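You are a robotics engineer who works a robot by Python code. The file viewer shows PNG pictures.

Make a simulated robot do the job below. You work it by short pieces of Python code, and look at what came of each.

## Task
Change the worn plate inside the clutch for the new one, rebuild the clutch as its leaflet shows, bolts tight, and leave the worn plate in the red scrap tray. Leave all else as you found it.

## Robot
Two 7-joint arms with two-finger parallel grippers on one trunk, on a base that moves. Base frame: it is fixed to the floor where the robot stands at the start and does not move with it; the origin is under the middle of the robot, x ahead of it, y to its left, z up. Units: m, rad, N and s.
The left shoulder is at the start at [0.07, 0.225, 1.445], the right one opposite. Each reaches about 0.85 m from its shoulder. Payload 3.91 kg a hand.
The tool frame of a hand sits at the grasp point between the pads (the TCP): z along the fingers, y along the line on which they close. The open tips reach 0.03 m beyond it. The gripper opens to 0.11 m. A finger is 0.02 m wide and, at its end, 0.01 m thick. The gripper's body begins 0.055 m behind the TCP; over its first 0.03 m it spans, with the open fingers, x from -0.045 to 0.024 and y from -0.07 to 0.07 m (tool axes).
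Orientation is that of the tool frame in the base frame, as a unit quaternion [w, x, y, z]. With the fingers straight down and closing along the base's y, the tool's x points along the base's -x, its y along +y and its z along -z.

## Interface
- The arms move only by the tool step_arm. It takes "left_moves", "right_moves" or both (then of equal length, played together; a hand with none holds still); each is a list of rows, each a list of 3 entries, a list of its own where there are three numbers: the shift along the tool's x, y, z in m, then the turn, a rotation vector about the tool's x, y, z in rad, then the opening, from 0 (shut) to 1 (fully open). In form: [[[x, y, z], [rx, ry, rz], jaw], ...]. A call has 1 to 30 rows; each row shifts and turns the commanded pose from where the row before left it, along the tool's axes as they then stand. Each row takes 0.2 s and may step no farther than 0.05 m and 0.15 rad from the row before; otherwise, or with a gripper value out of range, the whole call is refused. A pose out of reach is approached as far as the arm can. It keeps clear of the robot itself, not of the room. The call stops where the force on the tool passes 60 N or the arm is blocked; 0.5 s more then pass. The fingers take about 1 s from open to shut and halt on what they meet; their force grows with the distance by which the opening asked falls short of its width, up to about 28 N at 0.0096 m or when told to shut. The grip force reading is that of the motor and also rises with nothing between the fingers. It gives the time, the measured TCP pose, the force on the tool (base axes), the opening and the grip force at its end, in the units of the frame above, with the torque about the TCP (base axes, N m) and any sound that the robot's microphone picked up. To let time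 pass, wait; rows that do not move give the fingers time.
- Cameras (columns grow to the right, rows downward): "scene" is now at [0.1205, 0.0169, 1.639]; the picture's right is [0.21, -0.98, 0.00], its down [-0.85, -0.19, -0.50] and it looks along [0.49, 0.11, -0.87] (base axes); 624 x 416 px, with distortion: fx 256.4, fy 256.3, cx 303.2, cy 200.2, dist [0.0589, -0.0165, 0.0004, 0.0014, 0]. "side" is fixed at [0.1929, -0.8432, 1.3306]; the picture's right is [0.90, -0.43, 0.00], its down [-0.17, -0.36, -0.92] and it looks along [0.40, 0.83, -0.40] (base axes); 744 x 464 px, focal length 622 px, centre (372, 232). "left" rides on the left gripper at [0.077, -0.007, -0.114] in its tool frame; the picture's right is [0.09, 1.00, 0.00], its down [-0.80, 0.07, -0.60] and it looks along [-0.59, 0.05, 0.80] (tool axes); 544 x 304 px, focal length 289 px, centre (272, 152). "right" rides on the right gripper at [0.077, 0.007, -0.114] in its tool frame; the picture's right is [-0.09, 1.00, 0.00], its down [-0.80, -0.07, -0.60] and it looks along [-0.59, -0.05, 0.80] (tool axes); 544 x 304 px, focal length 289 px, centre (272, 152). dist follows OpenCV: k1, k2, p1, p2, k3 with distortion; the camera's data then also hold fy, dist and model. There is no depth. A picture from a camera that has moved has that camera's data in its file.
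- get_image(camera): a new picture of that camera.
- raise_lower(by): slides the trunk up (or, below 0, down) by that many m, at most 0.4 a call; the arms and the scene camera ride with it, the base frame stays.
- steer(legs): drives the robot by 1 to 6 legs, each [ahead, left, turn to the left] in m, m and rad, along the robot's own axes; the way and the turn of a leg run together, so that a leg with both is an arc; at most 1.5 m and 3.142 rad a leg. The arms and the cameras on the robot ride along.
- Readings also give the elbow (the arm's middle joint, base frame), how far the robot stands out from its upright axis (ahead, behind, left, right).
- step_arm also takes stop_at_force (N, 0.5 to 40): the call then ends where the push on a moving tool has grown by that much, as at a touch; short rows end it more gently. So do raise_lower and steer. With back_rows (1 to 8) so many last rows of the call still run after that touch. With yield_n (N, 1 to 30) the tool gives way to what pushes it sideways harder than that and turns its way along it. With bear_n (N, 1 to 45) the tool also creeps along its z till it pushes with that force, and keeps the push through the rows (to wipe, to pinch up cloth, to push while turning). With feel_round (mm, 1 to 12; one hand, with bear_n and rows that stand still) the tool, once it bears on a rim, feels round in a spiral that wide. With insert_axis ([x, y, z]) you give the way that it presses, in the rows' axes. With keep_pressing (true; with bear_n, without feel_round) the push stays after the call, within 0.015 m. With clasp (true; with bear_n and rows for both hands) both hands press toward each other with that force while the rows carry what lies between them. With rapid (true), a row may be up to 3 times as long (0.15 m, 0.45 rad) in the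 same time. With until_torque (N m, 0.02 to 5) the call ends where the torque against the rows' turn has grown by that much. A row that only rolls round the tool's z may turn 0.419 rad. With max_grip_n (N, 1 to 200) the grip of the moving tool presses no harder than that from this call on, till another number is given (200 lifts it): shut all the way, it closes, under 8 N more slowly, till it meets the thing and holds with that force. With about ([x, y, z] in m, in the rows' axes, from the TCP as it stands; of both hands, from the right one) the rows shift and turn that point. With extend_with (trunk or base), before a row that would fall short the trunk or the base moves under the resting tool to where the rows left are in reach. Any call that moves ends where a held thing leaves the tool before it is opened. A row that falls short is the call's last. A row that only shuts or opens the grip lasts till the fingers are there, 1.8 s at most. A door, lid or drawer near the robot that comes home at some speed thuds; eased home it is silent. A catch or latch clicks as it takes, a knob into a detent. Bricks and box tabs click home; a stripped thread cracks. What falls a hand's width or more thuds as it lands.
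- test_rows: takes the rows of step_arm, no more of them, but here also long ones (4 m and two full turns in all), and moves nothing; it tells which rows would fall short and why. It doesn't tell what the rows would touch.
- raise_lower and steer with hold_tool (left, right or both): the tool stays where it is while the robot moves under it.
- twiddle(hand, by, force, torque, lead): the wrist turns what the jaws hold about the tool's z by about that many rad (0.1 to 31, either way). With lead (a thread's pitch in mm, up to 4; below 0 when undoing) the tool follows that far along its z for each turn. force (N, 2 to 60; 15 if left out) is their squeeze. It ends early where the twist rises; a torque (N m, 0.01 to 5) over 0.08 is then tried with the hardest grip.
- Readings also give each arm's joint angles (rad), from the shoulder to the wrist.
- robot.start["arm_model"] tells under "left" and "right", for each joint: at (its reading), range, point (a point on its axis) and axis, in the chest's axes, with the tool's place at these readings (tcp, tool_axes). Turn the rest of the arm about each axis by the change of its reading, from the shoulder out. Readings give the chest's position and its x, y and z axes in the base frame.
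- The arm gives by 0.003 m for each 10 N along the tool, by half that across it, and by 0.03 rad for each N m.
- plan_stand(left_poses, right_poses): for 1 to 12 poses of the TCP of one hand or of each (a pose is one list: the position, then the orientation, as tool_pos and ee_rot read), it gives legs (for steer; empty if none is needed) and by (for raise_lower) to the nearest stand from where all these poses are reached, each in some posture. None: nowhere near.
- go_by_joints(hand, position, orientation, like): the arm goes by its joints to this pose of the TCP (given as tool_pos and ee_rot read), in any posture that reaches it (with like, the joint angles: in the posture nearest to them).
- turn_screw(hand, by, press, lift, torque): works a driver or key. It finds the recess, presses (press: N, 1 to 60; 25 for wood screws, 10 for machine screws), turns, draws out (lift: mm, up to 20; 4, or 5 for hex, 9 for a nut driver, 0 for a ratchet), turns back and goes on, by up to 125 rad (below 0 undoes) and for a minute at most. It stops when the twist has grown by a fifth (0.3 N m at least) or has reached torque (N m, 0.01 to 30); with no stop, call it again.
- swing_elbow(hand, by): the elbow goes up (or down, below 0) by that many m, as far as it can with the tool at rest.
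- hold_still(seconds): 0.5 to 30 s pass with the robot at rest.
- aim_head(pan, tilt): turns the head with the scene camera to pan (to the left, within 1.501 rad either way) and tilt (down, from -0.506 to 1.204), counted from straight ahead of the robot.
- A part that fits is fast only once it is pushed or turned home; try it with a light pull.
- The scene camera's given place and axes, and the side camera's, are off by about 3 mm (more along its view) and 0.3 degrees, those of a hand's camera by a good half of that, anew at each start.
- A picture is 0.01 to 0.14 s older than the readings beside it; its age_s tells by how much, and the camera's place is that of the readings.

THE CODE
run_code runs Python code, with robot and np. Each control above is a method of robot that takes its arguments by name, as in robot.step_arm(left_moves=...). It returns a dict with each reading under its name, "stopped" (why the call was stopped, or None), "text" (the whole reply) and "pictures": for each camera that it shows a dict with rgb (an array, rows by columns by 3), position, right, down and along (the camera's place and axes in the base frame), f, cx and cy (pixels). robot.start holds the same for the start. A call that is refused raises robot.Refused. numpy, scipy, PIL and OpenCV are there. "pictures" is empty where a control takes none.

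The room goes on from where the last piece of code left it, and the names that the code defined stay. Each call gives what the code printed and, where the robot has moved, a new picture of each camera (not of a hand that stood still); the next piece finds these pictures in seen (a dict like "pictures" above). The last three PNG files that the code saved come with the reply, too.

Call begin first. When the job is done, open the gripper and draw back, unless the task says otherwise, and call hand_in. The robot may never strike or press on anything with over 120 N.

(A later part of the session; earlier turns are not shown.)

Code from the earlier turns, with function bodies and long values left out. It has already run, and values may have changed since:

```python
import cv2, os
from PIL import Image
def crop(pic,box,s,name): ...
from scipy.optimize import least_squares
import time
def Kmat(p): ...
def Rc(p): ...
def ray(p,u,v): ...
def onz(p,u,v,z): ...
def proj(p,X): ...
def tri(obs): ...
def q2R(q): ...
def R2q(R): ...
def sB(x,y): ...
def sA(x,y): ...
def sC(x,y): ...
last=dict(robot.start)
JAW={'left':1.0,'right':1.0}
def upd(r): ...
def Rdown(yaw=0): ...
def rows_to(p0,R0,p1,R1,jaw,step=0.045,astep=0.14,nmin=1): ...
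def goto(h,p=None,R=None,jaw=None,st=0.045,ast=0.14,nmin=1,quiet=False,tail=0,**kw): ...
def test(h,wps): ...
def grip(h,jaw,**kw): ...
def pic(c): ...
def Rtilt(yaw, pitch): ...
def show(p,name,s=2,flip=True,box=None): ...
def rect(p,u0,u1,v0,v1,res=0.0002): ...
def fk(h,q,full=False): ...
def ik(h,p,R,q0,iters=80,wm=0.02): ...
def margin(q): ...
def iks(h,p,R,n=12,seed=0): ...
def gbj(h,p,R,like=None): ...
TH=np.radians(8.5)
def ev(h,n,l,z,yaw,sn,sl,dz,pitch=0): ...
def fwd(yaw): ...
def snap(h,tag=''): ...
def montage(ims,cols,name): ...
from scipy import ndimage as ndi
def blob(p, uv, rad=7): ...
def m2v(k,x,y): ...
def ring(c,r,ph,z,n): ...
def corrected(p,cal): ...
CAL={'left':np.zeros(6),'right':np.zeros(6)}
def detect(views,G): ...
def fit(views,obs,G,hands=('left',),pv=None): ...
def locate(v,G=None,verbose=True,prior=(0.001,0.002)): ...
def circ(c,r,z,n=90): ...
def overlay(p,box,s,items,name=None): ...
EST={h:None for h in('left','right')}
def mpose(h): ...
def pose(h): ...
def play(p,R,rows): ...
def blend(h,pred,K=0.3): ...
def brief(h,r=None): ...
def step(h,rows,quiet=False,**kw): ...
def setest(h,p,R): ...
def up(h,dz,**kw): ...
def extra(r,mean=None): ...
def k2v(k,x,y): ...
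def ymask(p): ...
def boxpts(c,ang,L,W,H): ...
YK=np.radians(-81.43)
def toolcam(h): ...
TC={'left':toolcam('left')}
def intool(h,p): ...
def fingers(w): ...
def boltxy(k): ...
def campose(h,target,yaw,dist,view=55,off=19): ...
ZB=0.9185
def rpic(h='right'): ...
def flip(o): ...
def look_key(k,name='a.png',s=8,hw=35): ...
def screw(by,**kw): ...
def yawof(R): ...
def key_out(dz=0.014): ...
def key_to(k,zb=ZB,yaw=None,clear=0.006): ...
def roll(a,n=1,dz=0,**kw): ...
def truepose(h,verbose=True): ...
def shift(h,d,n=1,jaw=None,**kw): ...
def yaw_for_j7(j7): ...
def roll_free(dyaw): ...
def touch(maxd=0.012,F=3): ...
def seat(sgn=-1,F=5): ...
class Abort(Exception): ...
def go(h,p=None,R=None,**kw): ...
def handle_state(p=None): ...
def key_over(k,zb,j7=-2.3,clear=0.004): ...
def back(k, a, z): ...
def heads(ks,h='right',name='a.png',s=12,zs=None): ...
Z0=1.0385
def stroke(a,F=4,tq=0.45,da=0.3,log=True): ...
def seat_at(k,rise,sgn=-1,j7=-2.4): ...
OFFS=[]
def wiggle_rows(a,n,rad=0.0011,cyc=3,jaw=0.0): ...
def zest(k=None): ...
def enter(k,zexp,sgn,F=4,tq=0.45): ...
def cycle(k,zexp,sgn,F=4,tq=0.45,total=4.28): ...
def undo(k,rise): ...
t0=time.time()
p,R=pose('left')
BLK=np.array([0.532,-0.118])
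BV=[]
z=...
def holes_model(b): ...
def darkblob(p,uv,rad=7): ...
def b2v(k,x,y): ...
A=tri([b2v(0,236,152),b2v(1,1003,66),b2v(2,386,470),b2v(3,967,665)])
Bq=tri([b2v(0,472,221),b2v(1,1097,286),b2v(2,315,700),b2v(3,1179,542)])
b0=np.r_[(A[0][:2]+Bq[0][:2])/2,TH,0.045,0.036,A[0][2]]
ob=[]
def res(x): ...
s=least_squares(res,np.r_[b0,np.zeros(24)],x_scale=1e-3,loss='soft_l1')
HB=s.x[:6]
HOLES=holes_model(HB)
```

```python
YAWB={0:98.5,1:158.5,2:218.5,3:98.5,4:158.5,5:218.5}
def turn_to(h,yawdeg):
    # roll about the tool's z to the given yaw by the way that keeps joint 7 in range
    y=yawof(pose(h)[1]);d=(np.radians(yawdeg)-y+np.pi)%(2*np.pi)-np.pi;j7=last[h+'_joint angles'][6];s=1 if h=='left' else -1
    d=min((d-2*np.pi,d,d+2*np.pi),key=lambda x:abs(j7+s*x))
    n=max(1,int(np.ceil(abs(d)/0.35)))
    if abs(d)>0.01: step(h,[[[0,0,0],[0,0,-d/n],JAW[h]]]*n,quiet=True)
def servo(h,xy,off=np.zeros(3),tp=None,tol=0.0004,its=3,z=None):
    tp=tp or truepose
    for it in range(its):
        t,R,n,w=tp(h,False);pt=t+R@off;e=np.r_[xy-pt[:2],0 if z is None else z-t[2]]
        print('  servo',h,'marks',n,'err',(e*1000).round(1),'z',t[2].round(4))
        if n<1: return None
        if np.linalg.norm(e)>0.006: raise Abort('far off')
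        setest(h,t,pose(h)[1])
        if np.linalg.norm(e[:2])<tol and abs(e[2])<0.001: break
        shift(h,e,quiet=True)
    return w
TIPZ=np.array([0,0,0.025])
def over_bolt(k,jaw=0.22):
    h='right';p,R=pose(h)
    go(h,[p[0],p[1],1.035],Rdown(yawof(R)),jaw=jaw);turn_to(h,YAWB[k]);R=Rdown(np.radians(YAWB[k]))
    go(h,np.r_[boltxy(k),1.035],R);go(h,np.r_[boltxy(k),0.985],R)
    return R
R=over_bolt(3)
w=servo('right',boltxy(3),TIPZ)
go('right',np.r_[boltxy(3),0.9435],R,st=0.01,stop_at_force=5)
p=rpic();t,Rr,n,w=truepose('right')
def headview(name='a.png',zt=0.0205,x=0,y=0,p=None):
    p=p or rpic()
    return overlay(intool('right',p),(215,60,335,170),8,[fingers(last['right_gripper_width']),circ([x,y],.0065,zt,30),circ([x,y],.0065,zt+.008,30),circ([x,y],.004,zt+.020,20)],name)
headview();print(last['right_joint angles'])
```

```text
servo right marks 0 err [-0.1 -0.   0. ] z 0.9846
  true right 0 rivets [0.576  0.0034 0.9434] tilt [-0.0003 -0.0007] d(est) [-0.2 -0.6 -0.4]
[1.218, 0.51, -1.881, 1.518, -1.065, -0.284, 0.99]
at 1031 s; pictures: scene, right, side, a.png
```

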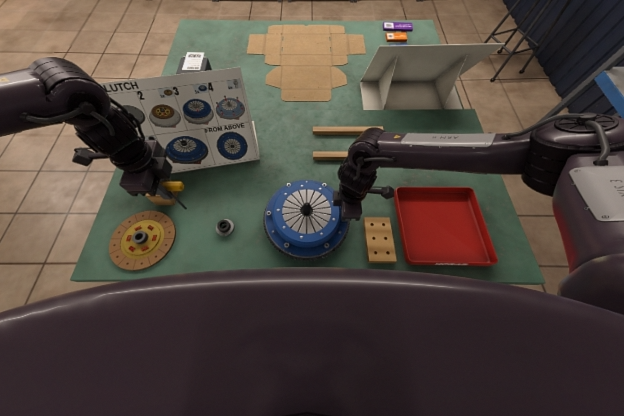

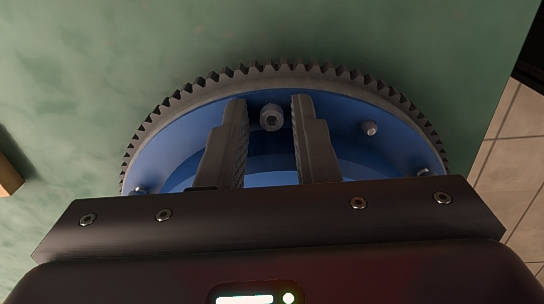

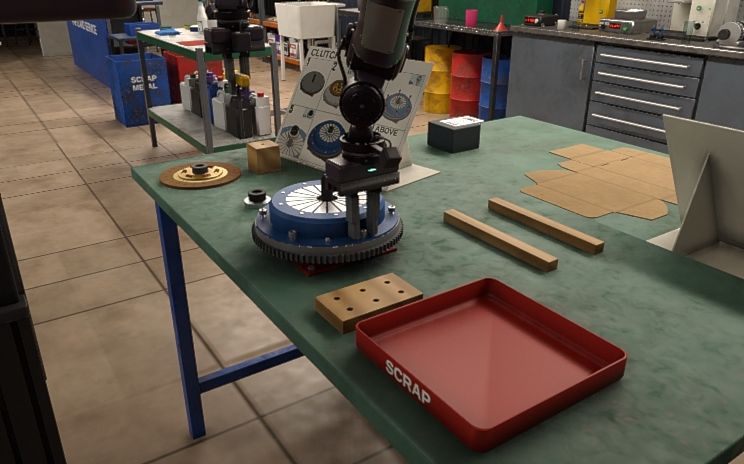

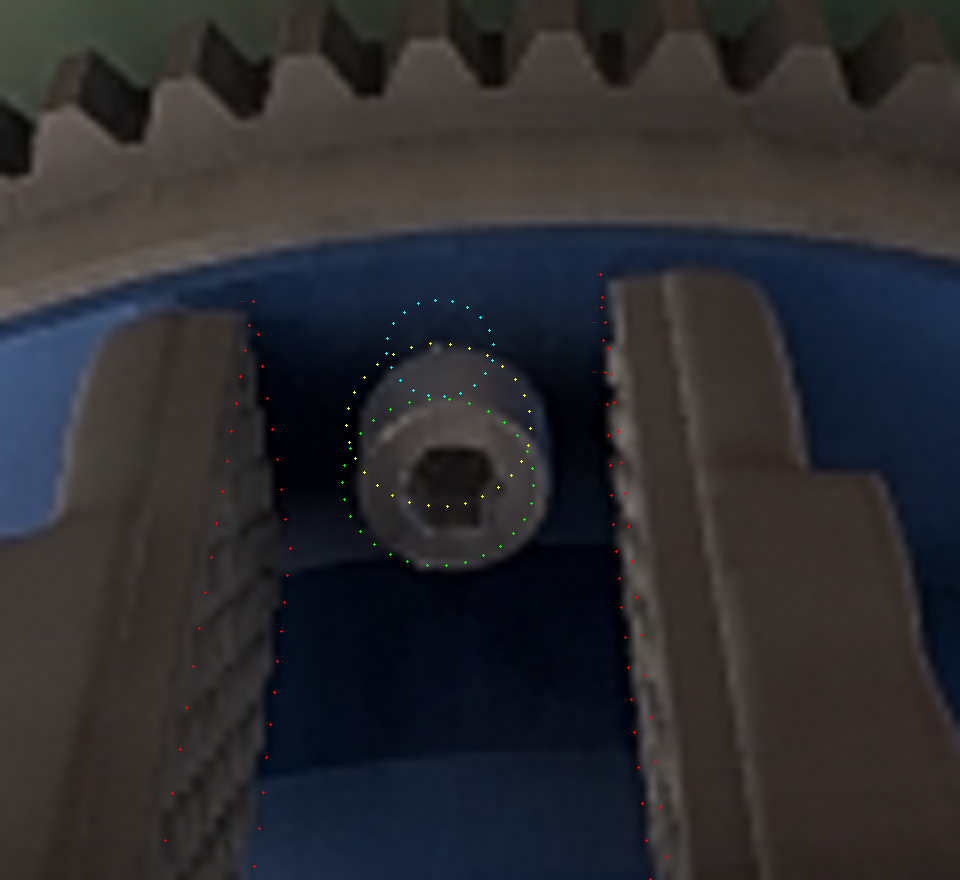

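```python
step('right',[[[-0.0002,0.0011,0.0005],[0,0,0],0.22]],quiet=True)
grip('right',0.0,max_grip_n=14)
o1=headview(None,0.020)
r=up('right',0.006,st=0.002,stop_at_force=4,tail=2)
if not r['stopped']: r=up('right',0.03,st=0.005,stop_at_force=4,tail=2)
o2=headview(None,0.020);montage([o1[200:700,150:750],o2[200:700,150:750]],2,'a.png')
crop(pic('side'),(320,150,410,260),8,'b.png')
```

```text
right t 1032.6 p [0.5756 0.0019 0.943 ] est [0.5752 0.0033 0.9433] tilt [ 0.    -0.003] yaw 98.5 F [0.2, -0.4, 1.8] T [0.0, -0.03, 0.06] w 0.0127 ff 13.9 stop: None
   >> left_mean force: [-0.13, 0.04, -0.58] | right_mean force: [0.26, 0.2, 0.11]
right t 1033.8 p [0.5752 0.0025 0.9488] est [0.5752 0.003  0.9491] tilt [-0.003 -0.003] yaw 98.4 F [0.6, 0.2, -0.9] T [0.01, -0.06, -0.03] w 0.0127 ff 13.4 stop: None
   >> left_mean force: [-0.09, -0.08, -0.39] | right_mean force: [-0.05, -0.16, -0.17]
right t 1035.6 p [0.575  0.0037 0.9797] est [0.5751 0.0032 0.9793] tilt [ 0.    -0.003] yaw 98.5 F [-0.7, -0.8, -0.6] T [0.01, -0.01, 0.04] w 0.0127 ff 13.5 stop: None
   >> left_mean force: [0.05, 0.33, -0.75] | right_mean force: [-0.04, -0.52, 0.14]
at 1036 s; pictures: scene, right, side, a.png, b.png
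```

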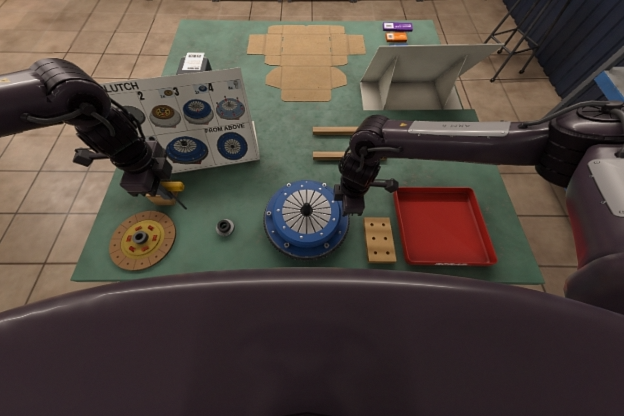

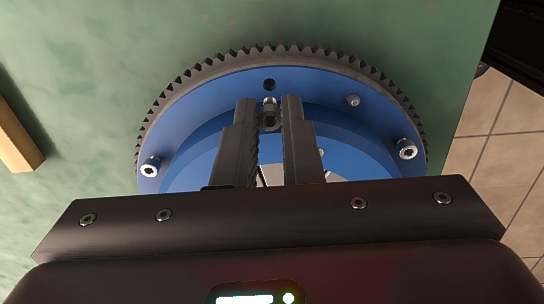

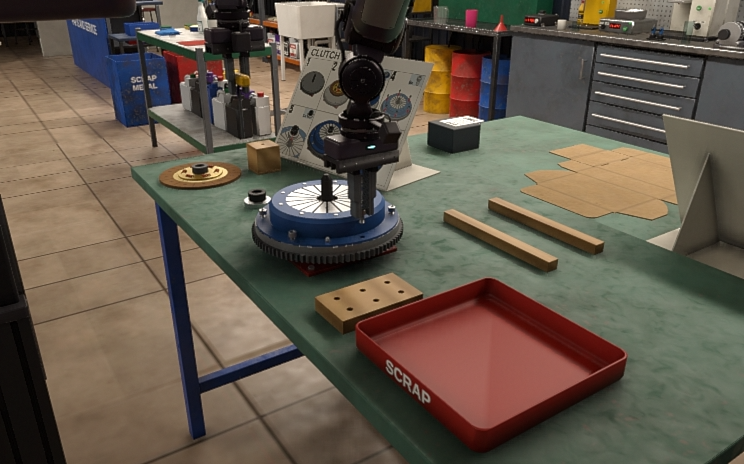

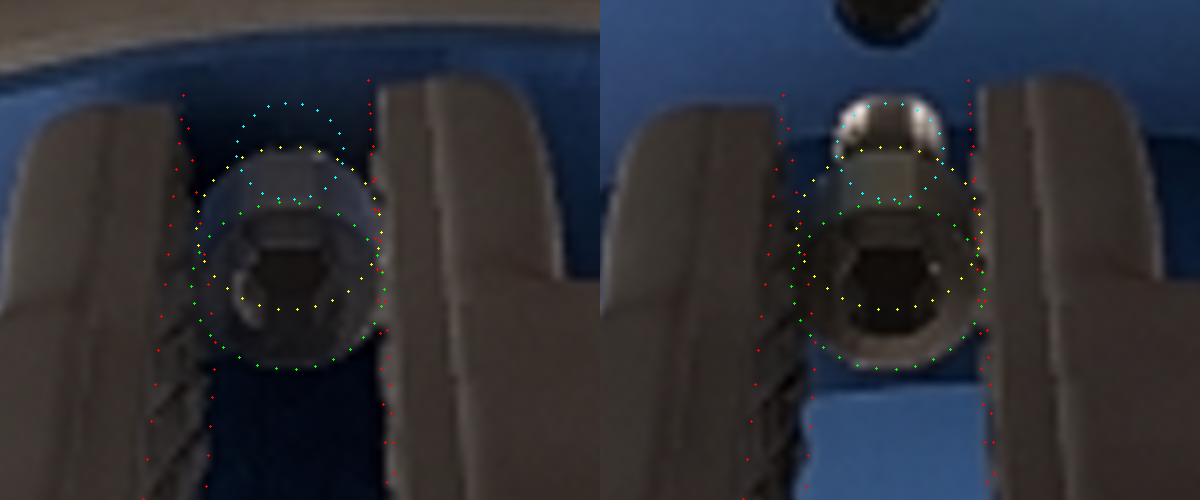

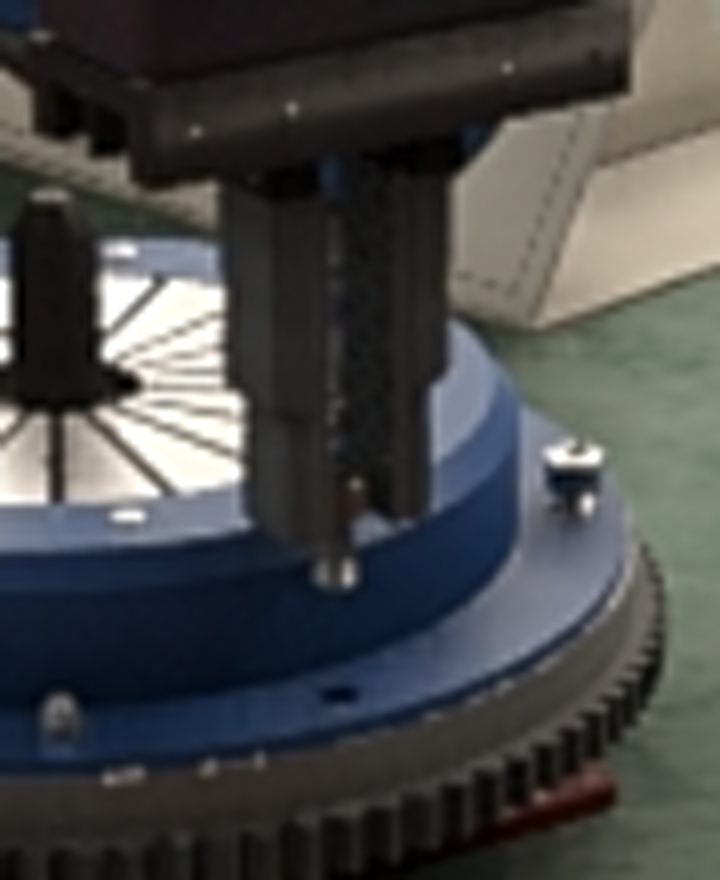

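```python
FREE=[True]*6
def locateH(p,prior=(0.0012,0.0015)):
    vc=corrected(p,CAL[p['hand']]);ob=[]
    for j,X in enumerate(HOLES):
        if not FREE[j]: continue
        uv=proj(vc,X)
        if not(0<uv[1]<175): continue
        d=darkblob(p,uv)
        if d:
            a=cv2.contourArea(proj(vc,circ(X,.0048,X[2])).astype(np.float32))
            if 0.85<d[1]/a<1.15: ob.append((j,d[0]))
    def res(d):
        w=corrected(vc,d);return np.r_[np.ravel([(proj(w,HOLES[j])-b)/0.2 for j,b in ob]),d/np.array([prior[0]]*3+[prior[1]]*3)]
    s=least_squares(res,np.zeros(6),loss='soft_l1',x_scale=1e-3)
    return corrected(vc,s.x),len(ob)
def tpH(h,verbose=True):
    p=rpic(h);w,n=locateH(p)
    R=Rc(w)@Rc(TC[h]).T;t=w['position']-R@TC[h]['position']
    if verbose: print('  trueH',n,t,R[:2,2])
    return t,R,n,w
ZH=HB[5];BT=np.array([0,0,0.0415]);YH=98.5
def over_hole(j,off=BT):
    h='right';p,R=pose(h)
    go(h,[p[0],p[1],1.035],Rdown(yawof(R)));
    go(h,np.r_[HOLES[j][:2],1.035],Rdown(yawof(R)));turn_to(h,YH);R=Rdown(np.radians(YH))
    go(h,np.r_[HOLES[j][:2],0.96],R);go(h,np.r_[HOLES[j][:2],ZH+off[2]+0.022],R)
    w=servo(h,HOLES[j][:2],off,tpH)
    return w
w=over_hole(4)
overlay(w,(200,20,345,150),7,[circ(X,.0048,X[2],24) for X in HOLES],'a.png')
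```

```text
servo right marks 5 err [ 0.3 -1.1  0. ] z 0.9336
  servo right marks 6 err [1.1 0.1 0. ] z 0.9338
  servo right marks 6 err [-1.   0.1  0. ] z 0.9333
at 1043 s; pictures: scene, right, side, a.png
```

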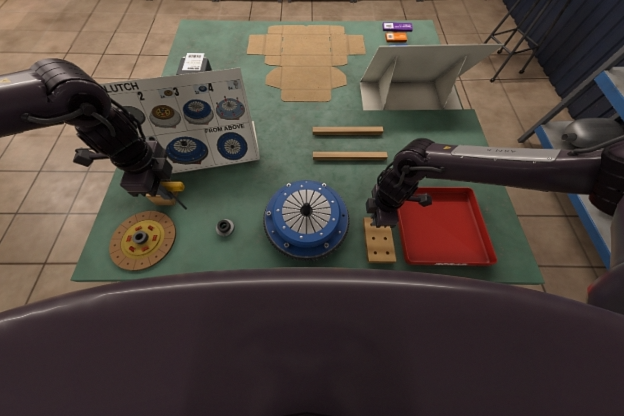

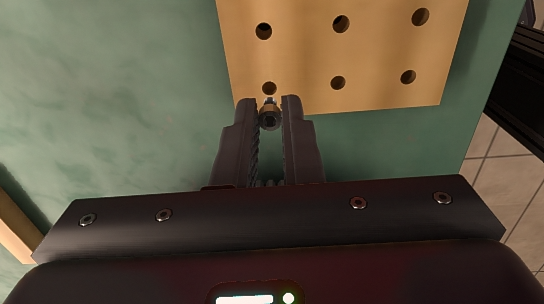

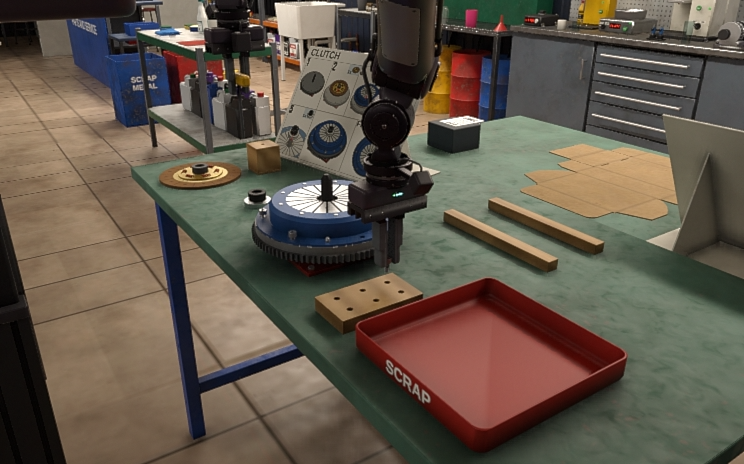

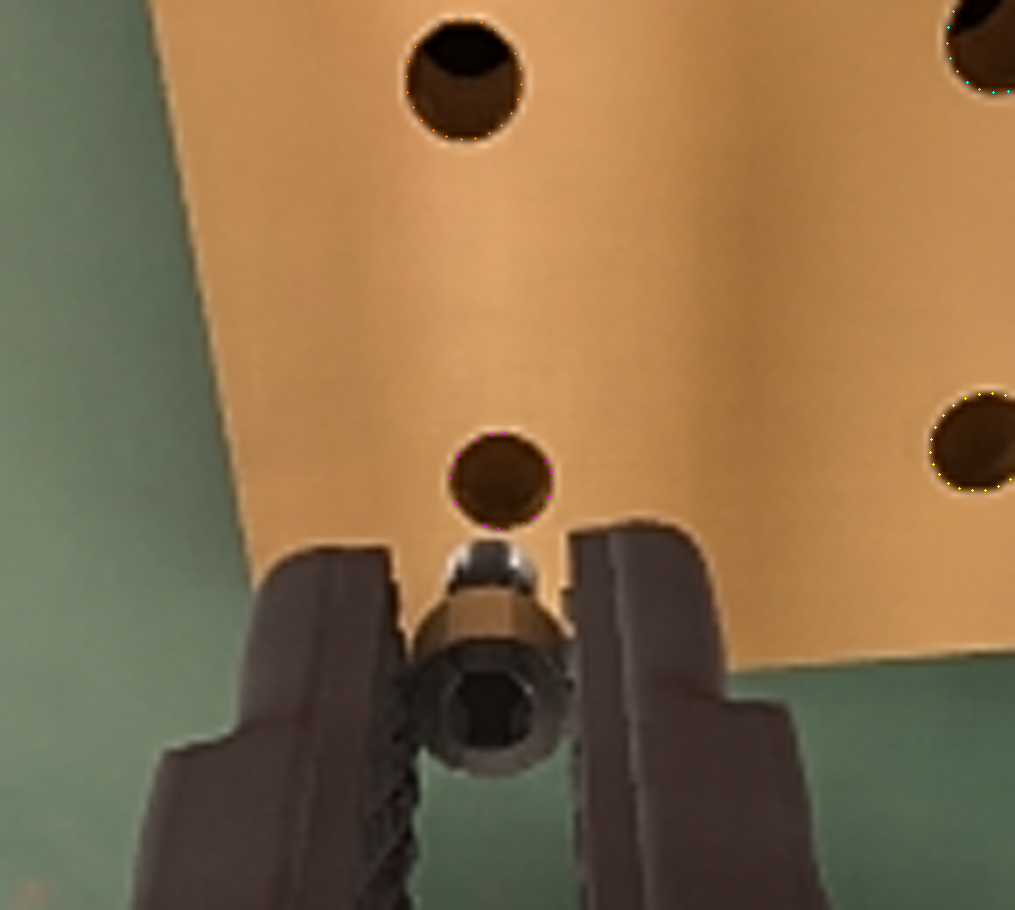

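```python
def servo(h,xy,off=np.zeros(3),tp=None,tol=0.0005,its=6,z=None,gain=0.7):
    tp=tp or truepose;log=[]
    for it in range(its):
        t,R,n,w=tp(h,False);pt=t+R@off;e=np.r_[xy-pt[:2],0 if z is None else z-t[2]]
        log.append('%d:%s'%(n,(e*1000).round(1)))
        if n<1: w=None;break
        if np.linalg.norm(e)>0.006: print(log);raise Abort('far off')
        setest(h,t,pose(h)[1])
        if (np.linalg.norm(e[:2])<tol and abs(e[2])<0.001) or it==its-1: break
        shift(h,e*(gain if np.linalg.norm(e)<0.002 else 1),quiet=True)
    print('  servo',h,' '.join(log),'z %.4f'%t[2])
    return w
up('right',-0.018,st=0.006,quiet=True)
w=servo('right',HOLES[4][:2],BT,tpH)
zt=ZH+0.0315
r=up('right',zt-pose('right')[0][2],st=0.002,stop_at_force=2.5)
t,R,n,w=tpH('right')
overlay(w,(200,20,345,150),7,[circ(X,.0048,X[2],24) for X in HOLES],'a.png')
```

```text
servo right 5:[0.2 0.  0. ] z 0.9158
right t 1045.5 p [ 0.5726 -0.09    0.9038] est [ 0.5727 -0.09    0.903 ] tilt [ 0.    -0.003] yaw 98.4 F [0.8, 0.2, -1.5] T [-0.02, 0.03, 0.0] w 0.0127 ff 13.7 stop: None
  trueH 5 [ 0.5727 -0.0895  0.9028] [-0.0002 -0.0003]
at 1046 s; pictures: scene, right, side, a.png
```

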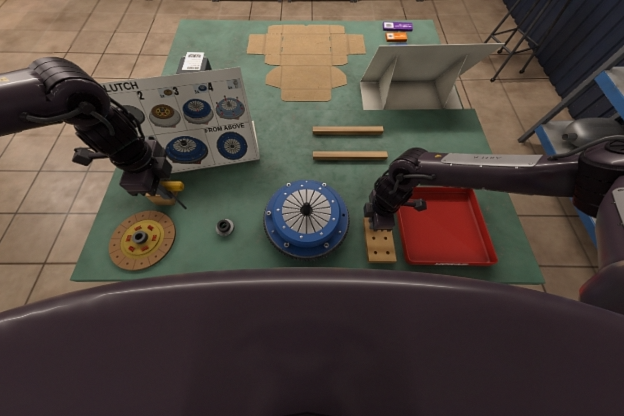

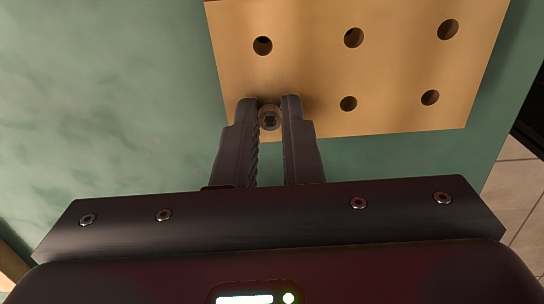

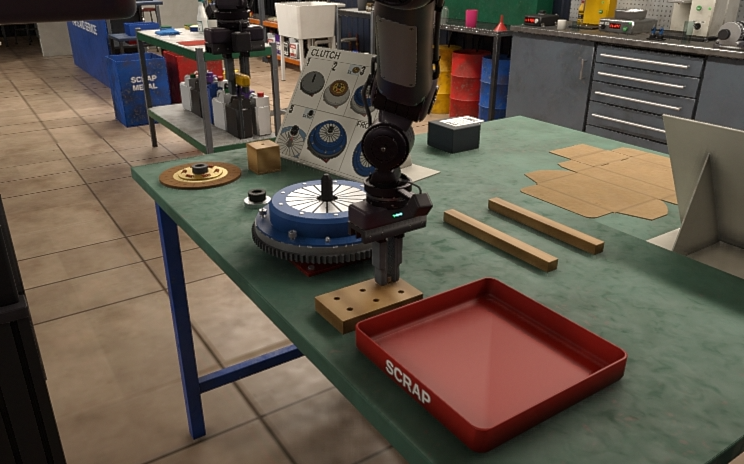

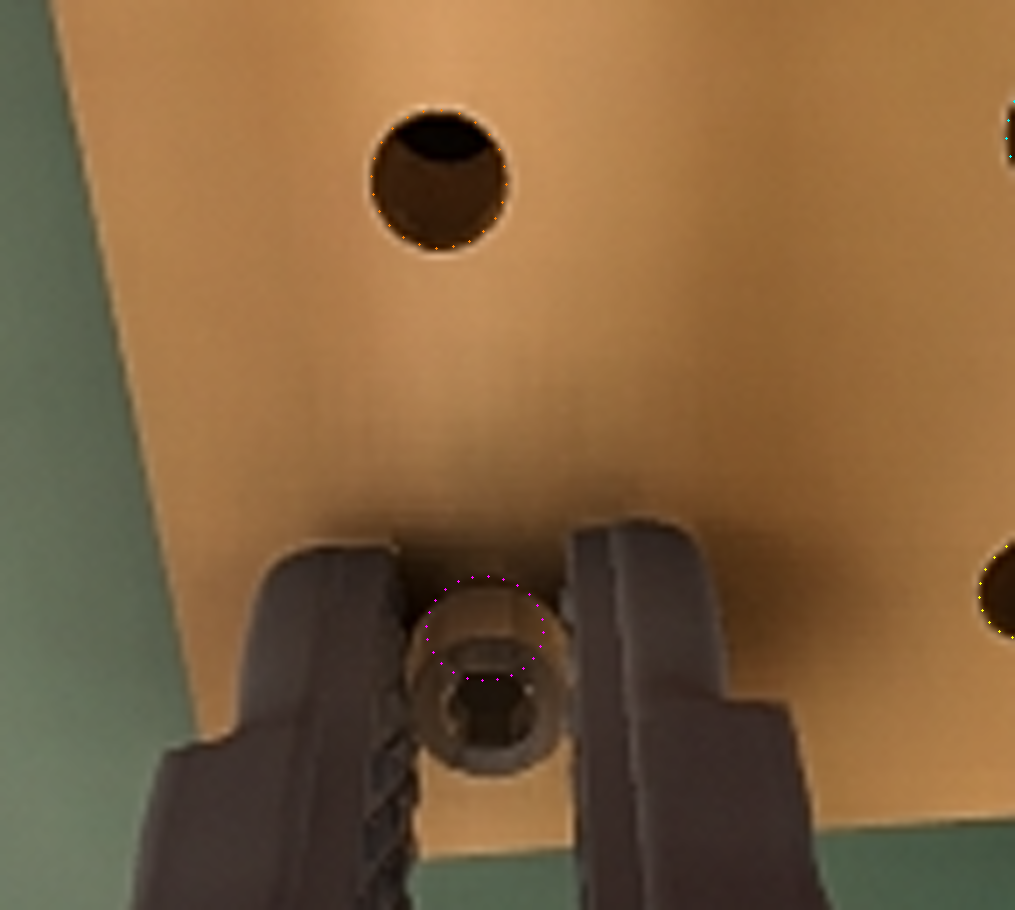

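```python
def release_in_hole(j):
    grip('right',0.21,quiet=True);FREE[j]=False
    up('right',0.03,st=0.01,quiet=True)
release_in_hole(4)
def head_in_tool(p,zt,x0=0.,y0=0.):
    q=intool('right',p);im=cv2.GaussianBlur(p['rgb'].astype(np.float32),(0,0),0.6)
    s=((im[...,0]+2)/(im[...,2]+2));S=4
    uv=proj(q,[x0,y0,zt+.003]);u0,v0=int(uv[0])-20,int(uv[1])-24
    sub=cv2.resize(s[v0:v0+48,u0:u0+40],None,fx=S,fy=S,interpolation=cv2.INTER_LINEAR)
    m=np.clip((sub-0.45)/0.3,0,1)
    best=None
    def hull(x,y,r):
        P_=proj(q,np.vstack([circ([x,y],r,zt,24),circ([x,y],r,zt+.008,24)]));P_=(P_-[u0,v0]+.5)*S-.5
        k=np.zeros(m.shape,np.uint8);cv2.fillConvexPoly(k,cv2.convexHull((P_*16).astype(np.int32)),1,shift=4);return k>0
    def sc(x,y):
        a=hull(x,y,.0065);b=hull(x,y,.0078)&~a;c=a&~hull(x,y,.0052);return m[c].mean()-m[b].mean()
    c=(x0,y0)
    for st,n in((.0006,4),(.00015,3)):
        cand=[(sc(c[0]+i*st,c[1]+j*st),c[0]+i*st,c[1]+j*st) for i in range(-n,n+1) for j in range(-n,n+1)]
        b=max(cand);c=b[1:]
    return c[0],c[1],b[0]
ZTOP=0.9232;ZG=0.9432
def down_to_bolt(k):
    R=over_bolt(k,0.24)
    go('right',np.r_[boltxy(k),0.962],R,st=0.012)
    w=servo('right',boltxy(k),TIPZ,tol=0.0008,its=3)
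    go('right',np.r_[pose('right')[0][:2],ZG],R,st=0.006,stop_at_force=5)
    if w is not None: w=servo('right',boltxy(k),TIPZ,z=ZG,its=4)
    if w is None:
        for it in range(4):
            x,y,s=head_in_tool(rpic(),ZTOP and pose('right')[0][2]-ZTOP);print('  head',round(x*1e3,1),round(y*1e3,1),round(s,2))
            if s<0.5 or np.hypot(x,y)<0.0005 or it==3: break
            step('right',[[[0.8*x,0.8*y,0],[0,0,0],JAW['right']]],quiet=True)
    return headview(None,0.020)
o=down_to_bolt(4);Image.fromarray(o).save('a.png')
```

```text
servo right 1:[ 0.1 -0.5  0. ] z 0.9611
  servo right 0:[-0.6 -0.3 -0.4] z 0.9436
  head 0.7 0.6 0.73
  head 0.5 0.1 0.72
at 1056 s; pictures: scene, right, side, a.png
```

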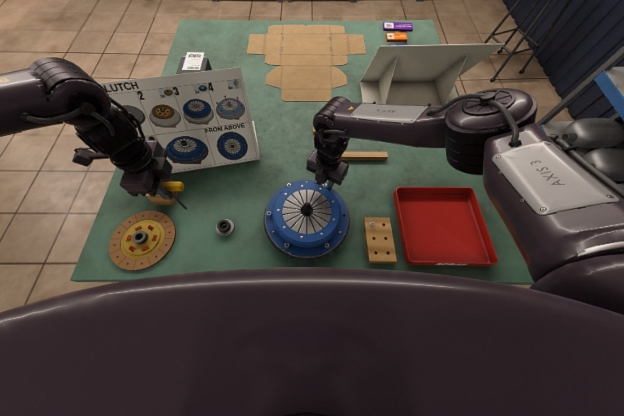

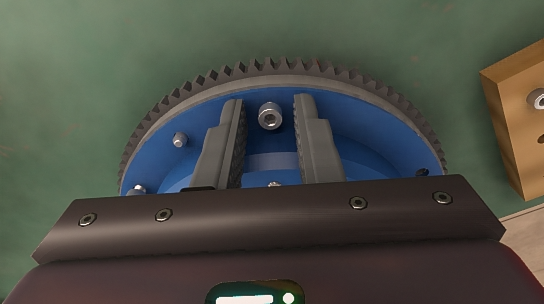

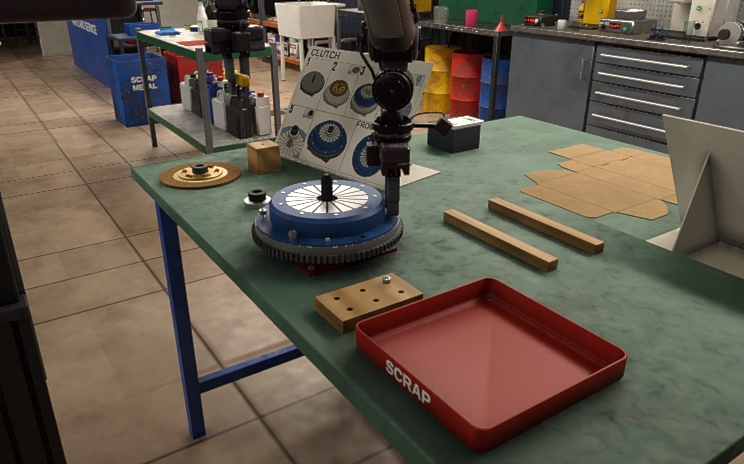

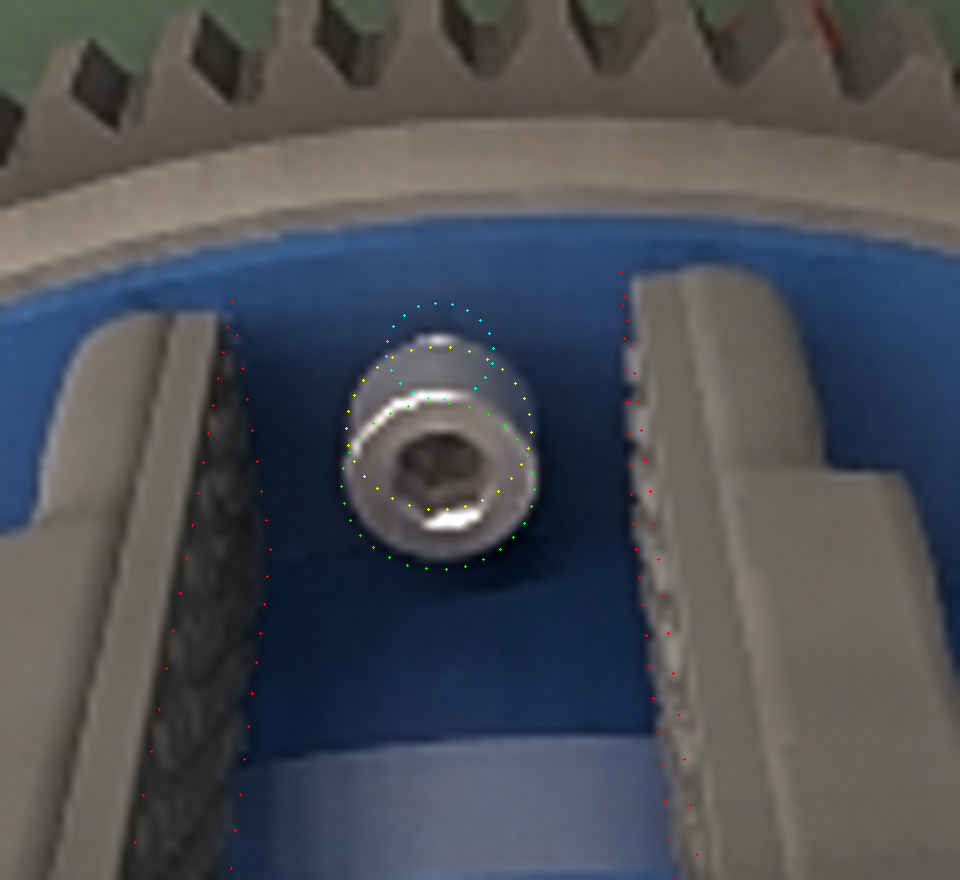

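```python
def pull_bolt():
    grip('right',0.0,max_grip_n=14,quiet=True)
    wd=last['right_gripper_width'];print('  width',wd)
    if not 0.0115<wd<0.014: raise Abort('grip')
    r=up('right',0.006,st=0.002,stop_at_force=4,quiet=True)
    if r['stopped']: raise Abort('held')
    r=up('right',0.03,st=0.005,stop_at_force=4,quiet=True)
    if r['stopped']: raise Abort('held')
    return headview(None,0.020)[200:700,200:700]
def put_in_hole(j,off=BT):
    h='right';p,R=pose(h)
    go(h,[p[0],p[1],1.035],Rdown(yawof(R)));
    go(h,np.r_[HOLES[j][:2],1.035],Rdown(yawof(R)));turn_to(h,YH);R=Rdown(np.radians(YH))
    go(h,np.r_[HOLES[j][:2],0.96],R);go(h,np.r_[HOLES[j][:2],ZH+off[2]+0.022],R)
    w=servo(h,HOLES[j][:2],off,tpH,its=3)
    up(h,ZH+off[2]+0.0035-pose(h)[0][2],st=0.006,quiet=True)
    w=servo(h,HOLES[j][:2],off,tpH)
    r=up(h,ZH+0.0315-pose(h)[0][2],st=0.002,stop_at_force=2.5,quiet=True)
    if r['stopped'] and last['right_tool_pos'][2]>ZH+0.036: raise Abort('missed hole')
    print('  in hole',j,last['right_tool_pos'],last['right_force'])
    o=headview(None,0.020)[200:700,200:700]
    release_in_hole(j);return o
o1=pull_bolt();o2=put_in_hole(2,BT+[0.0004,0,0])
o3=down_to_bolt(5)[200:700,200:700]
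montage([o1,o2,o3],3,'a.png')
```

```text
width 0.0123
  servo right 5:[0.8 0.4 0. ] 5:[ 0.5 -0.3  0. ] 5:[ 0.4 -0.7  0. ] z 0.9335
  servo right 4:[-0.1 -1.4  0. ] 4:[ 0.8 -0.1  0. ] 4:[-0.3  0.7  0. ] 5:[-0.3 -0.7  0. ] 4:[0.6 0.5 0. ] 4:[-0.5  0.3  0. ] z 0.9164
  in hole 2 [0.5303, -0.0956, 0.9028] [-0.6, -0.7, -0.2]
  servo right 0:[-0.   1.2  0. ] z 0.9622
  head 0.7 -0.7 0.82
  head -0.3 0.5 0.8
  head 0.1 0.1 0.74
at 1085 s; pictures: scene, right, side, a.png
```

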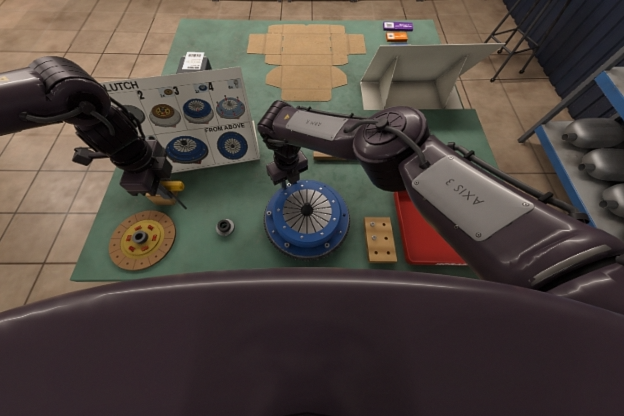

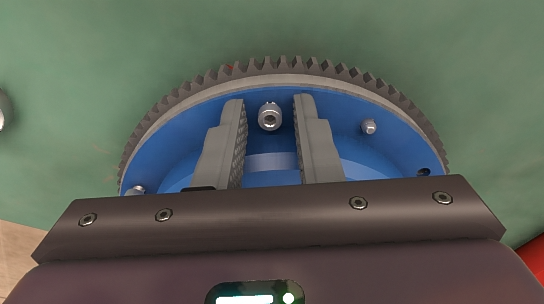

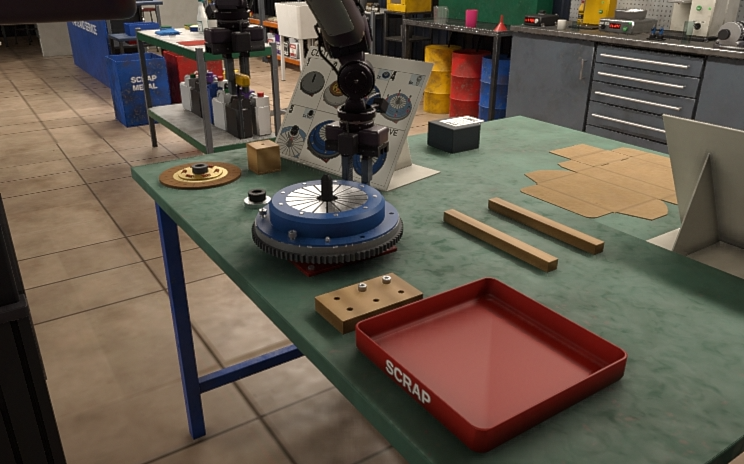

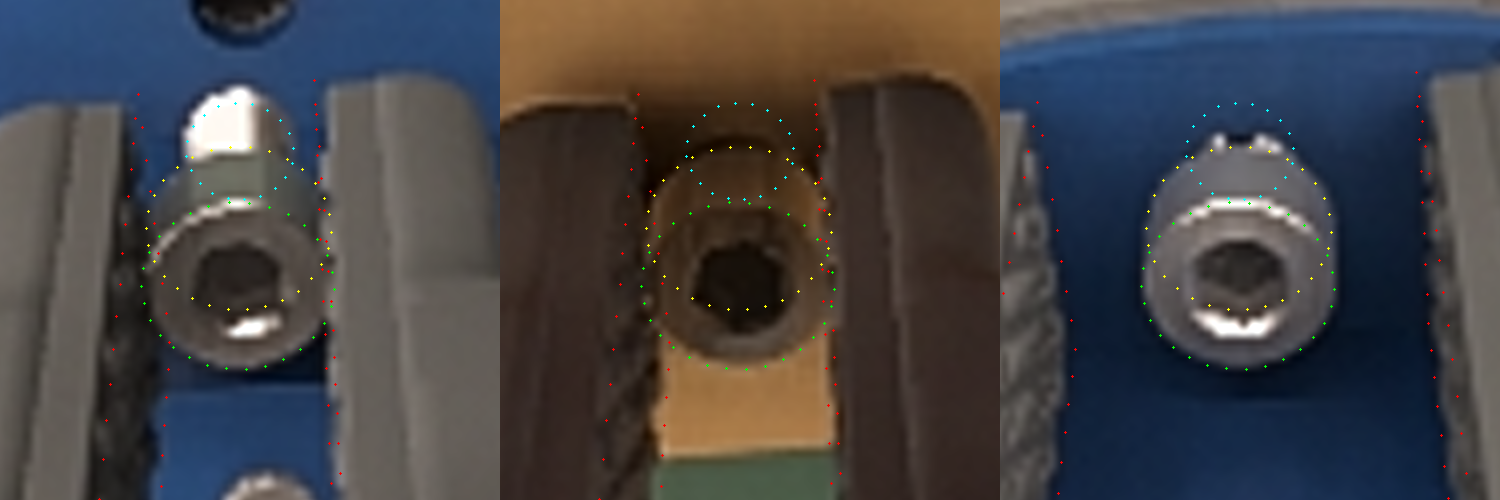

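```python
o1=pull_bolt();o2=put_in_hole(0,BT+[0.0002,0,0])
o3=down_to_bolt(0)[200:700,200:700]
montage([o1,o2,o3],3,'a.png');print(last['right_joint angles'])
```

```text
width 0.0117
  servo right 4:[ 0.1 -0.9  0. ] 4:[ 0.8 -0.7  0. ] 4:[-0.2  0.3  0. ] z 0.9347
  servo right 3:[-0.3  1.   0. ] 3:[-0.1 -0.3  0. ] z 0.9165
  in hole 0 [0.4858, -0.1019, 0.903] [-0.1, 0.1, -0.5]
  servo right 1:[0.7 0.7 0. ] 1:[0.4 0.7 0. ] 1:[0.1 0.5 0. ] z 0.9617
  servo right 0:[-0.7 -1.2  0.1] z 0.9431
  head -2.4 -0.3 0.32
[1.215, -0.244, -1.988, 0.913, -1.103, -0.086, 1.211]
at 1110 s; pictures: scene, right, side, a.png
```

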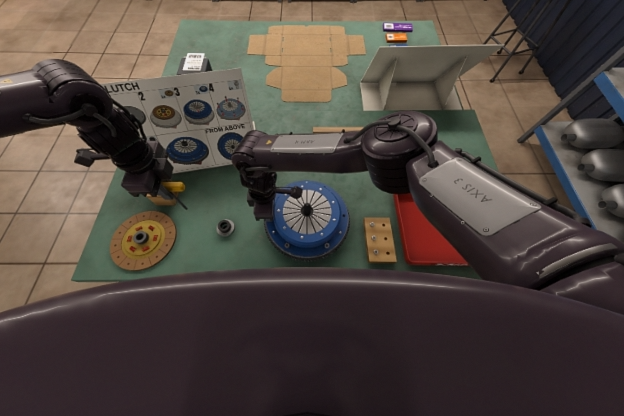

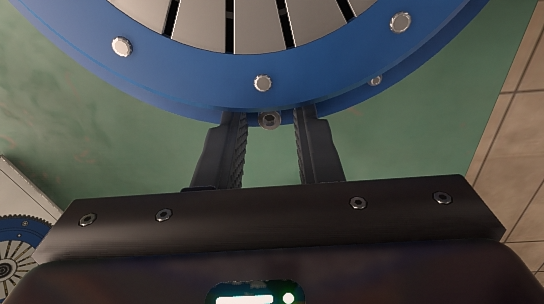

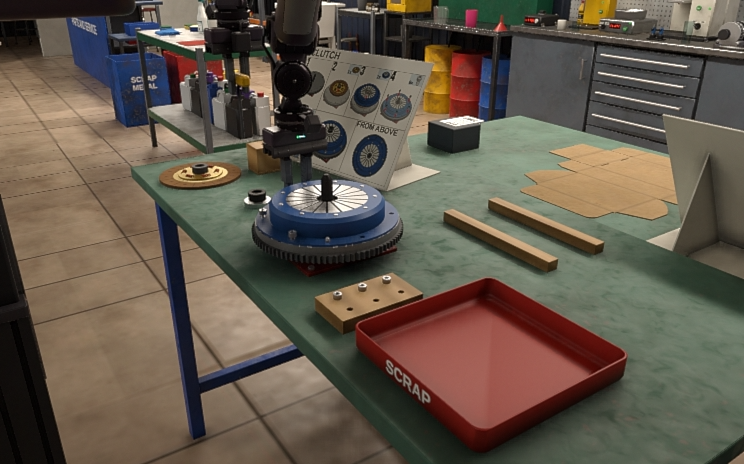

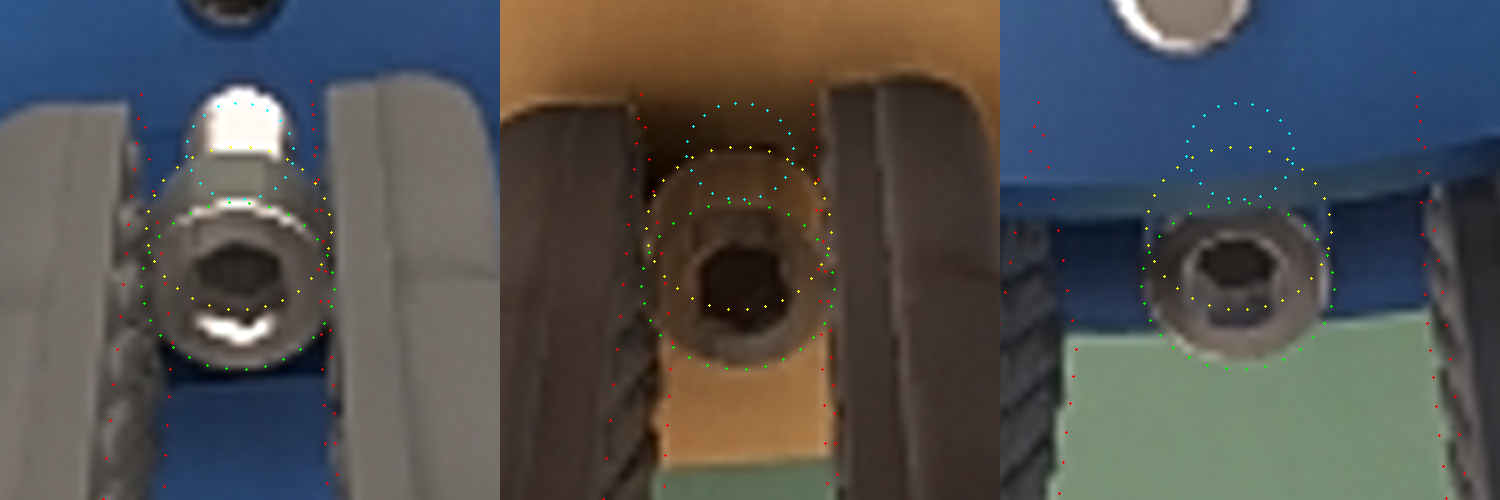

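```python
def blob(p,uv,rad=7,pr=5):
    im=p['rgb'].astype(float);u,v=int(round(uv[0])),int(round(uv[1]));R_=int(rad+pr)
    v0=max(v-R_,0);u0=max(u-R_,0)
    w=im[v0:v+R_+1,u0:u+R_+1]
    if min(w.shape[:2])<8: return None
    s=(w[...,0]+1)/(w[...,2]+1)
    m=ndi.binary_fill_holes((s>0.72)&(w.sum(2)>120));lab,n=ndi.label(m);best=None
    for k in range(1,n+1):
        ys,xs=np.nonzero(lab==k)
        if len(ys)<max(12,0.9*pr*pr) or ys.min()==0 or xs.min()==0 or ys.max()==w.shape[0]-1 or xs.max()==w.shape[1]-1: continue
        c=np.array([xs.mean()+u0,ys.mean()+v0]);d=np.linalg.norm(c-uv)
        if d<rad and(best is None or d<best[0]): best=(d,c,len(ys))
    return None if best is None else best[1]
def detect(views,G):
    obs=[]
    for k,v in enumerate(views):
        vc=corrected(v,CAL[v['hand']])
        for j,X in enumerate(ring(G['c'],G['rr'],G['rph'],G['rz'],9)):
            uv=proj(vc,X)
            if not(0<uv[1]<178 and 0<uv[0]<544): continue
            dist=(X-vc['position'])@vc['along']
            if dist<0.03: continue
            b=blob(v,uv,max(6,0.004*289/dist),0.0042*289/dist)
            if b is not None: obs.append((k,'r',j,b))
    return obs
w=servo('right',boltxy(0),TIPZ,z=ZG,its=4)
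o0=headview(None,0.020)[200:700,200:700]
o1=pull_bolt();o2=put_in_hole(1,BT+[0.0002,0,0])
o3=down_to_bolt(1)[200:700,200:700]
montage([o0,o1,o2,o3],2,'a.png');print(last['right_joint angles'])
```

```text
servo right 3:[ 0.   0.1 -0.3] z 0.9435
  width 0.0127
  servo right 3:[0.7 0.2 0. ] 2:[1.8 0.7 0. ] 3:[-0.5 -0.7  0. ] z 0.9337
  servo right 2:[-1.6 -1.2  0. ] 2:[-0.1 -0.   0. ] z 0.9157
  in hole 1 [0.4907, -0.1382, 0.9032] [0.2, 0.1, 0.2]
  servo right 2:[0.6 0.1 0. ] z 0.9612
  servo right 2:[ 0.4 -0.  -1.5] 2:[ 0.5 -0.1  0.5] z 0.9427
[1.257, -0.007, -2.054, 1.494, -1.065, -0.281, 0.461]
at 1133 s; pictures: scene, right, side, a.png
```

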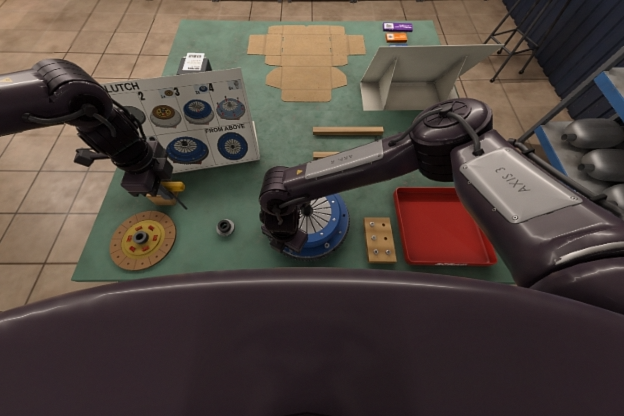

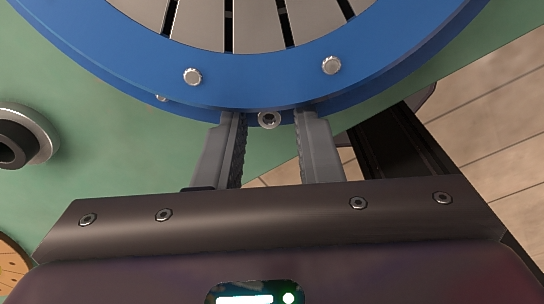

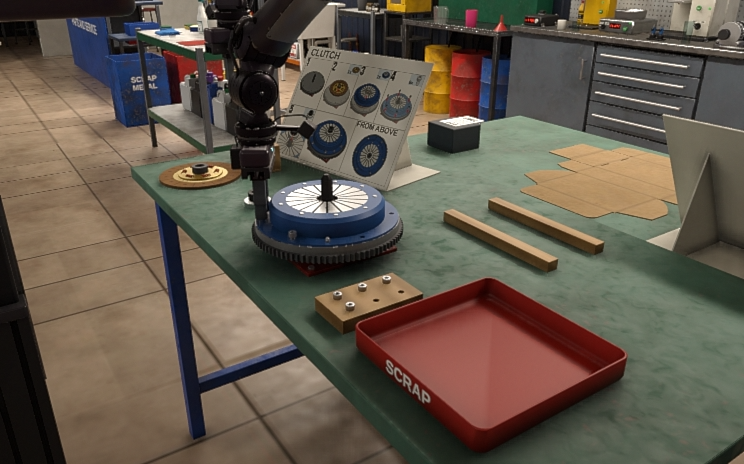

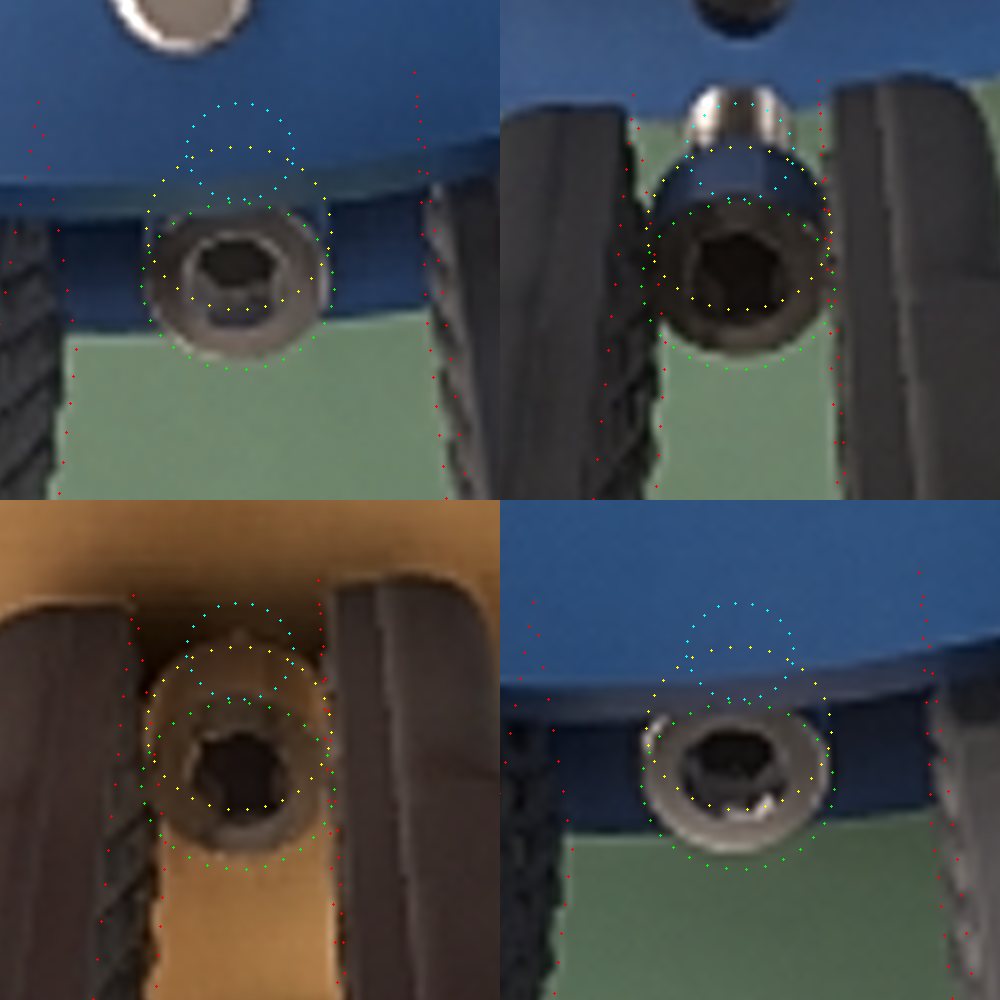

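```python
step('right',[[[0.0006,-0.0002,0],[0,0,0],JAW['right']]],quiet=True)
o0=headview(None,0.020)[200:700,200:700]
o1=pull_bolt();o2=put_in_hole(3,BT+[0.0004,0,0])
o3=down_to_bolt(2)[200:700,200:700]
montage([o0,o1,o2,o3],2,'a.png');print(last['right_joint angles'])
```

```text
width 0.0123
  servo right 2:[ 0.1 -0.9  0. ] 2:[1.  0.2 0. ] 2:[1.3 0.9 0. ] z 0.9340
  servo right 1:[0.5 0.9 0. ] 1:[0.9 0.9 0. ] 2:[ 0.4 -0.2  0. ] z 0.9163
right t 1148.6 p [ 0.5357 -0.132   0.9139] est [ 0.5357 -0.132   0.9139] tilt [ 0.002 -0.001] yaw 98.2 F [0.2, -0.4, 0.0] T [0.01, -0.04, -0.02] w 0.0122 ff 13.5 stop: stopped in row 3 (right hand): the force on the tool changed by as much as was asked; the commanded pose now lies on the row's line, as far along as the tool got
right t 1148.6 p [ 0.5357 -0.132   0.9139] est [ 0.5357 -0.132   0.9139] tilt [ 0.002 -0.001] yaw 98.2 F [0.2, -0.4, 0.0] T [0.01, -0.04, -0.02] w 0.0122 ff 13.5 stop: stopped in row 3 (right hand): the force on the tool changed by as much as was asked; the commanded pose now lies on the row's line, as far along as the tool got
Traceback (most recent call last):
  File "code70", line 4, in <module>
    o1=pull_bolt();o2=put_in_hole(3,BT+[0.0004,0,0])
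                      ~~~~~~~~~~~^^^^^^^^^^^^^^^^^^^
  File "code67", line 20, in put_in_hole
    if r['stopped'] and last['right_tool_pos'][2]>ZH+0.036: raise Abort('missed hole')
                                                            ^^^^^^^^^^^^^^^^^^^^^^^^^^
Abort: missed hole
at 1149 s; pictures: scene, right, side
```

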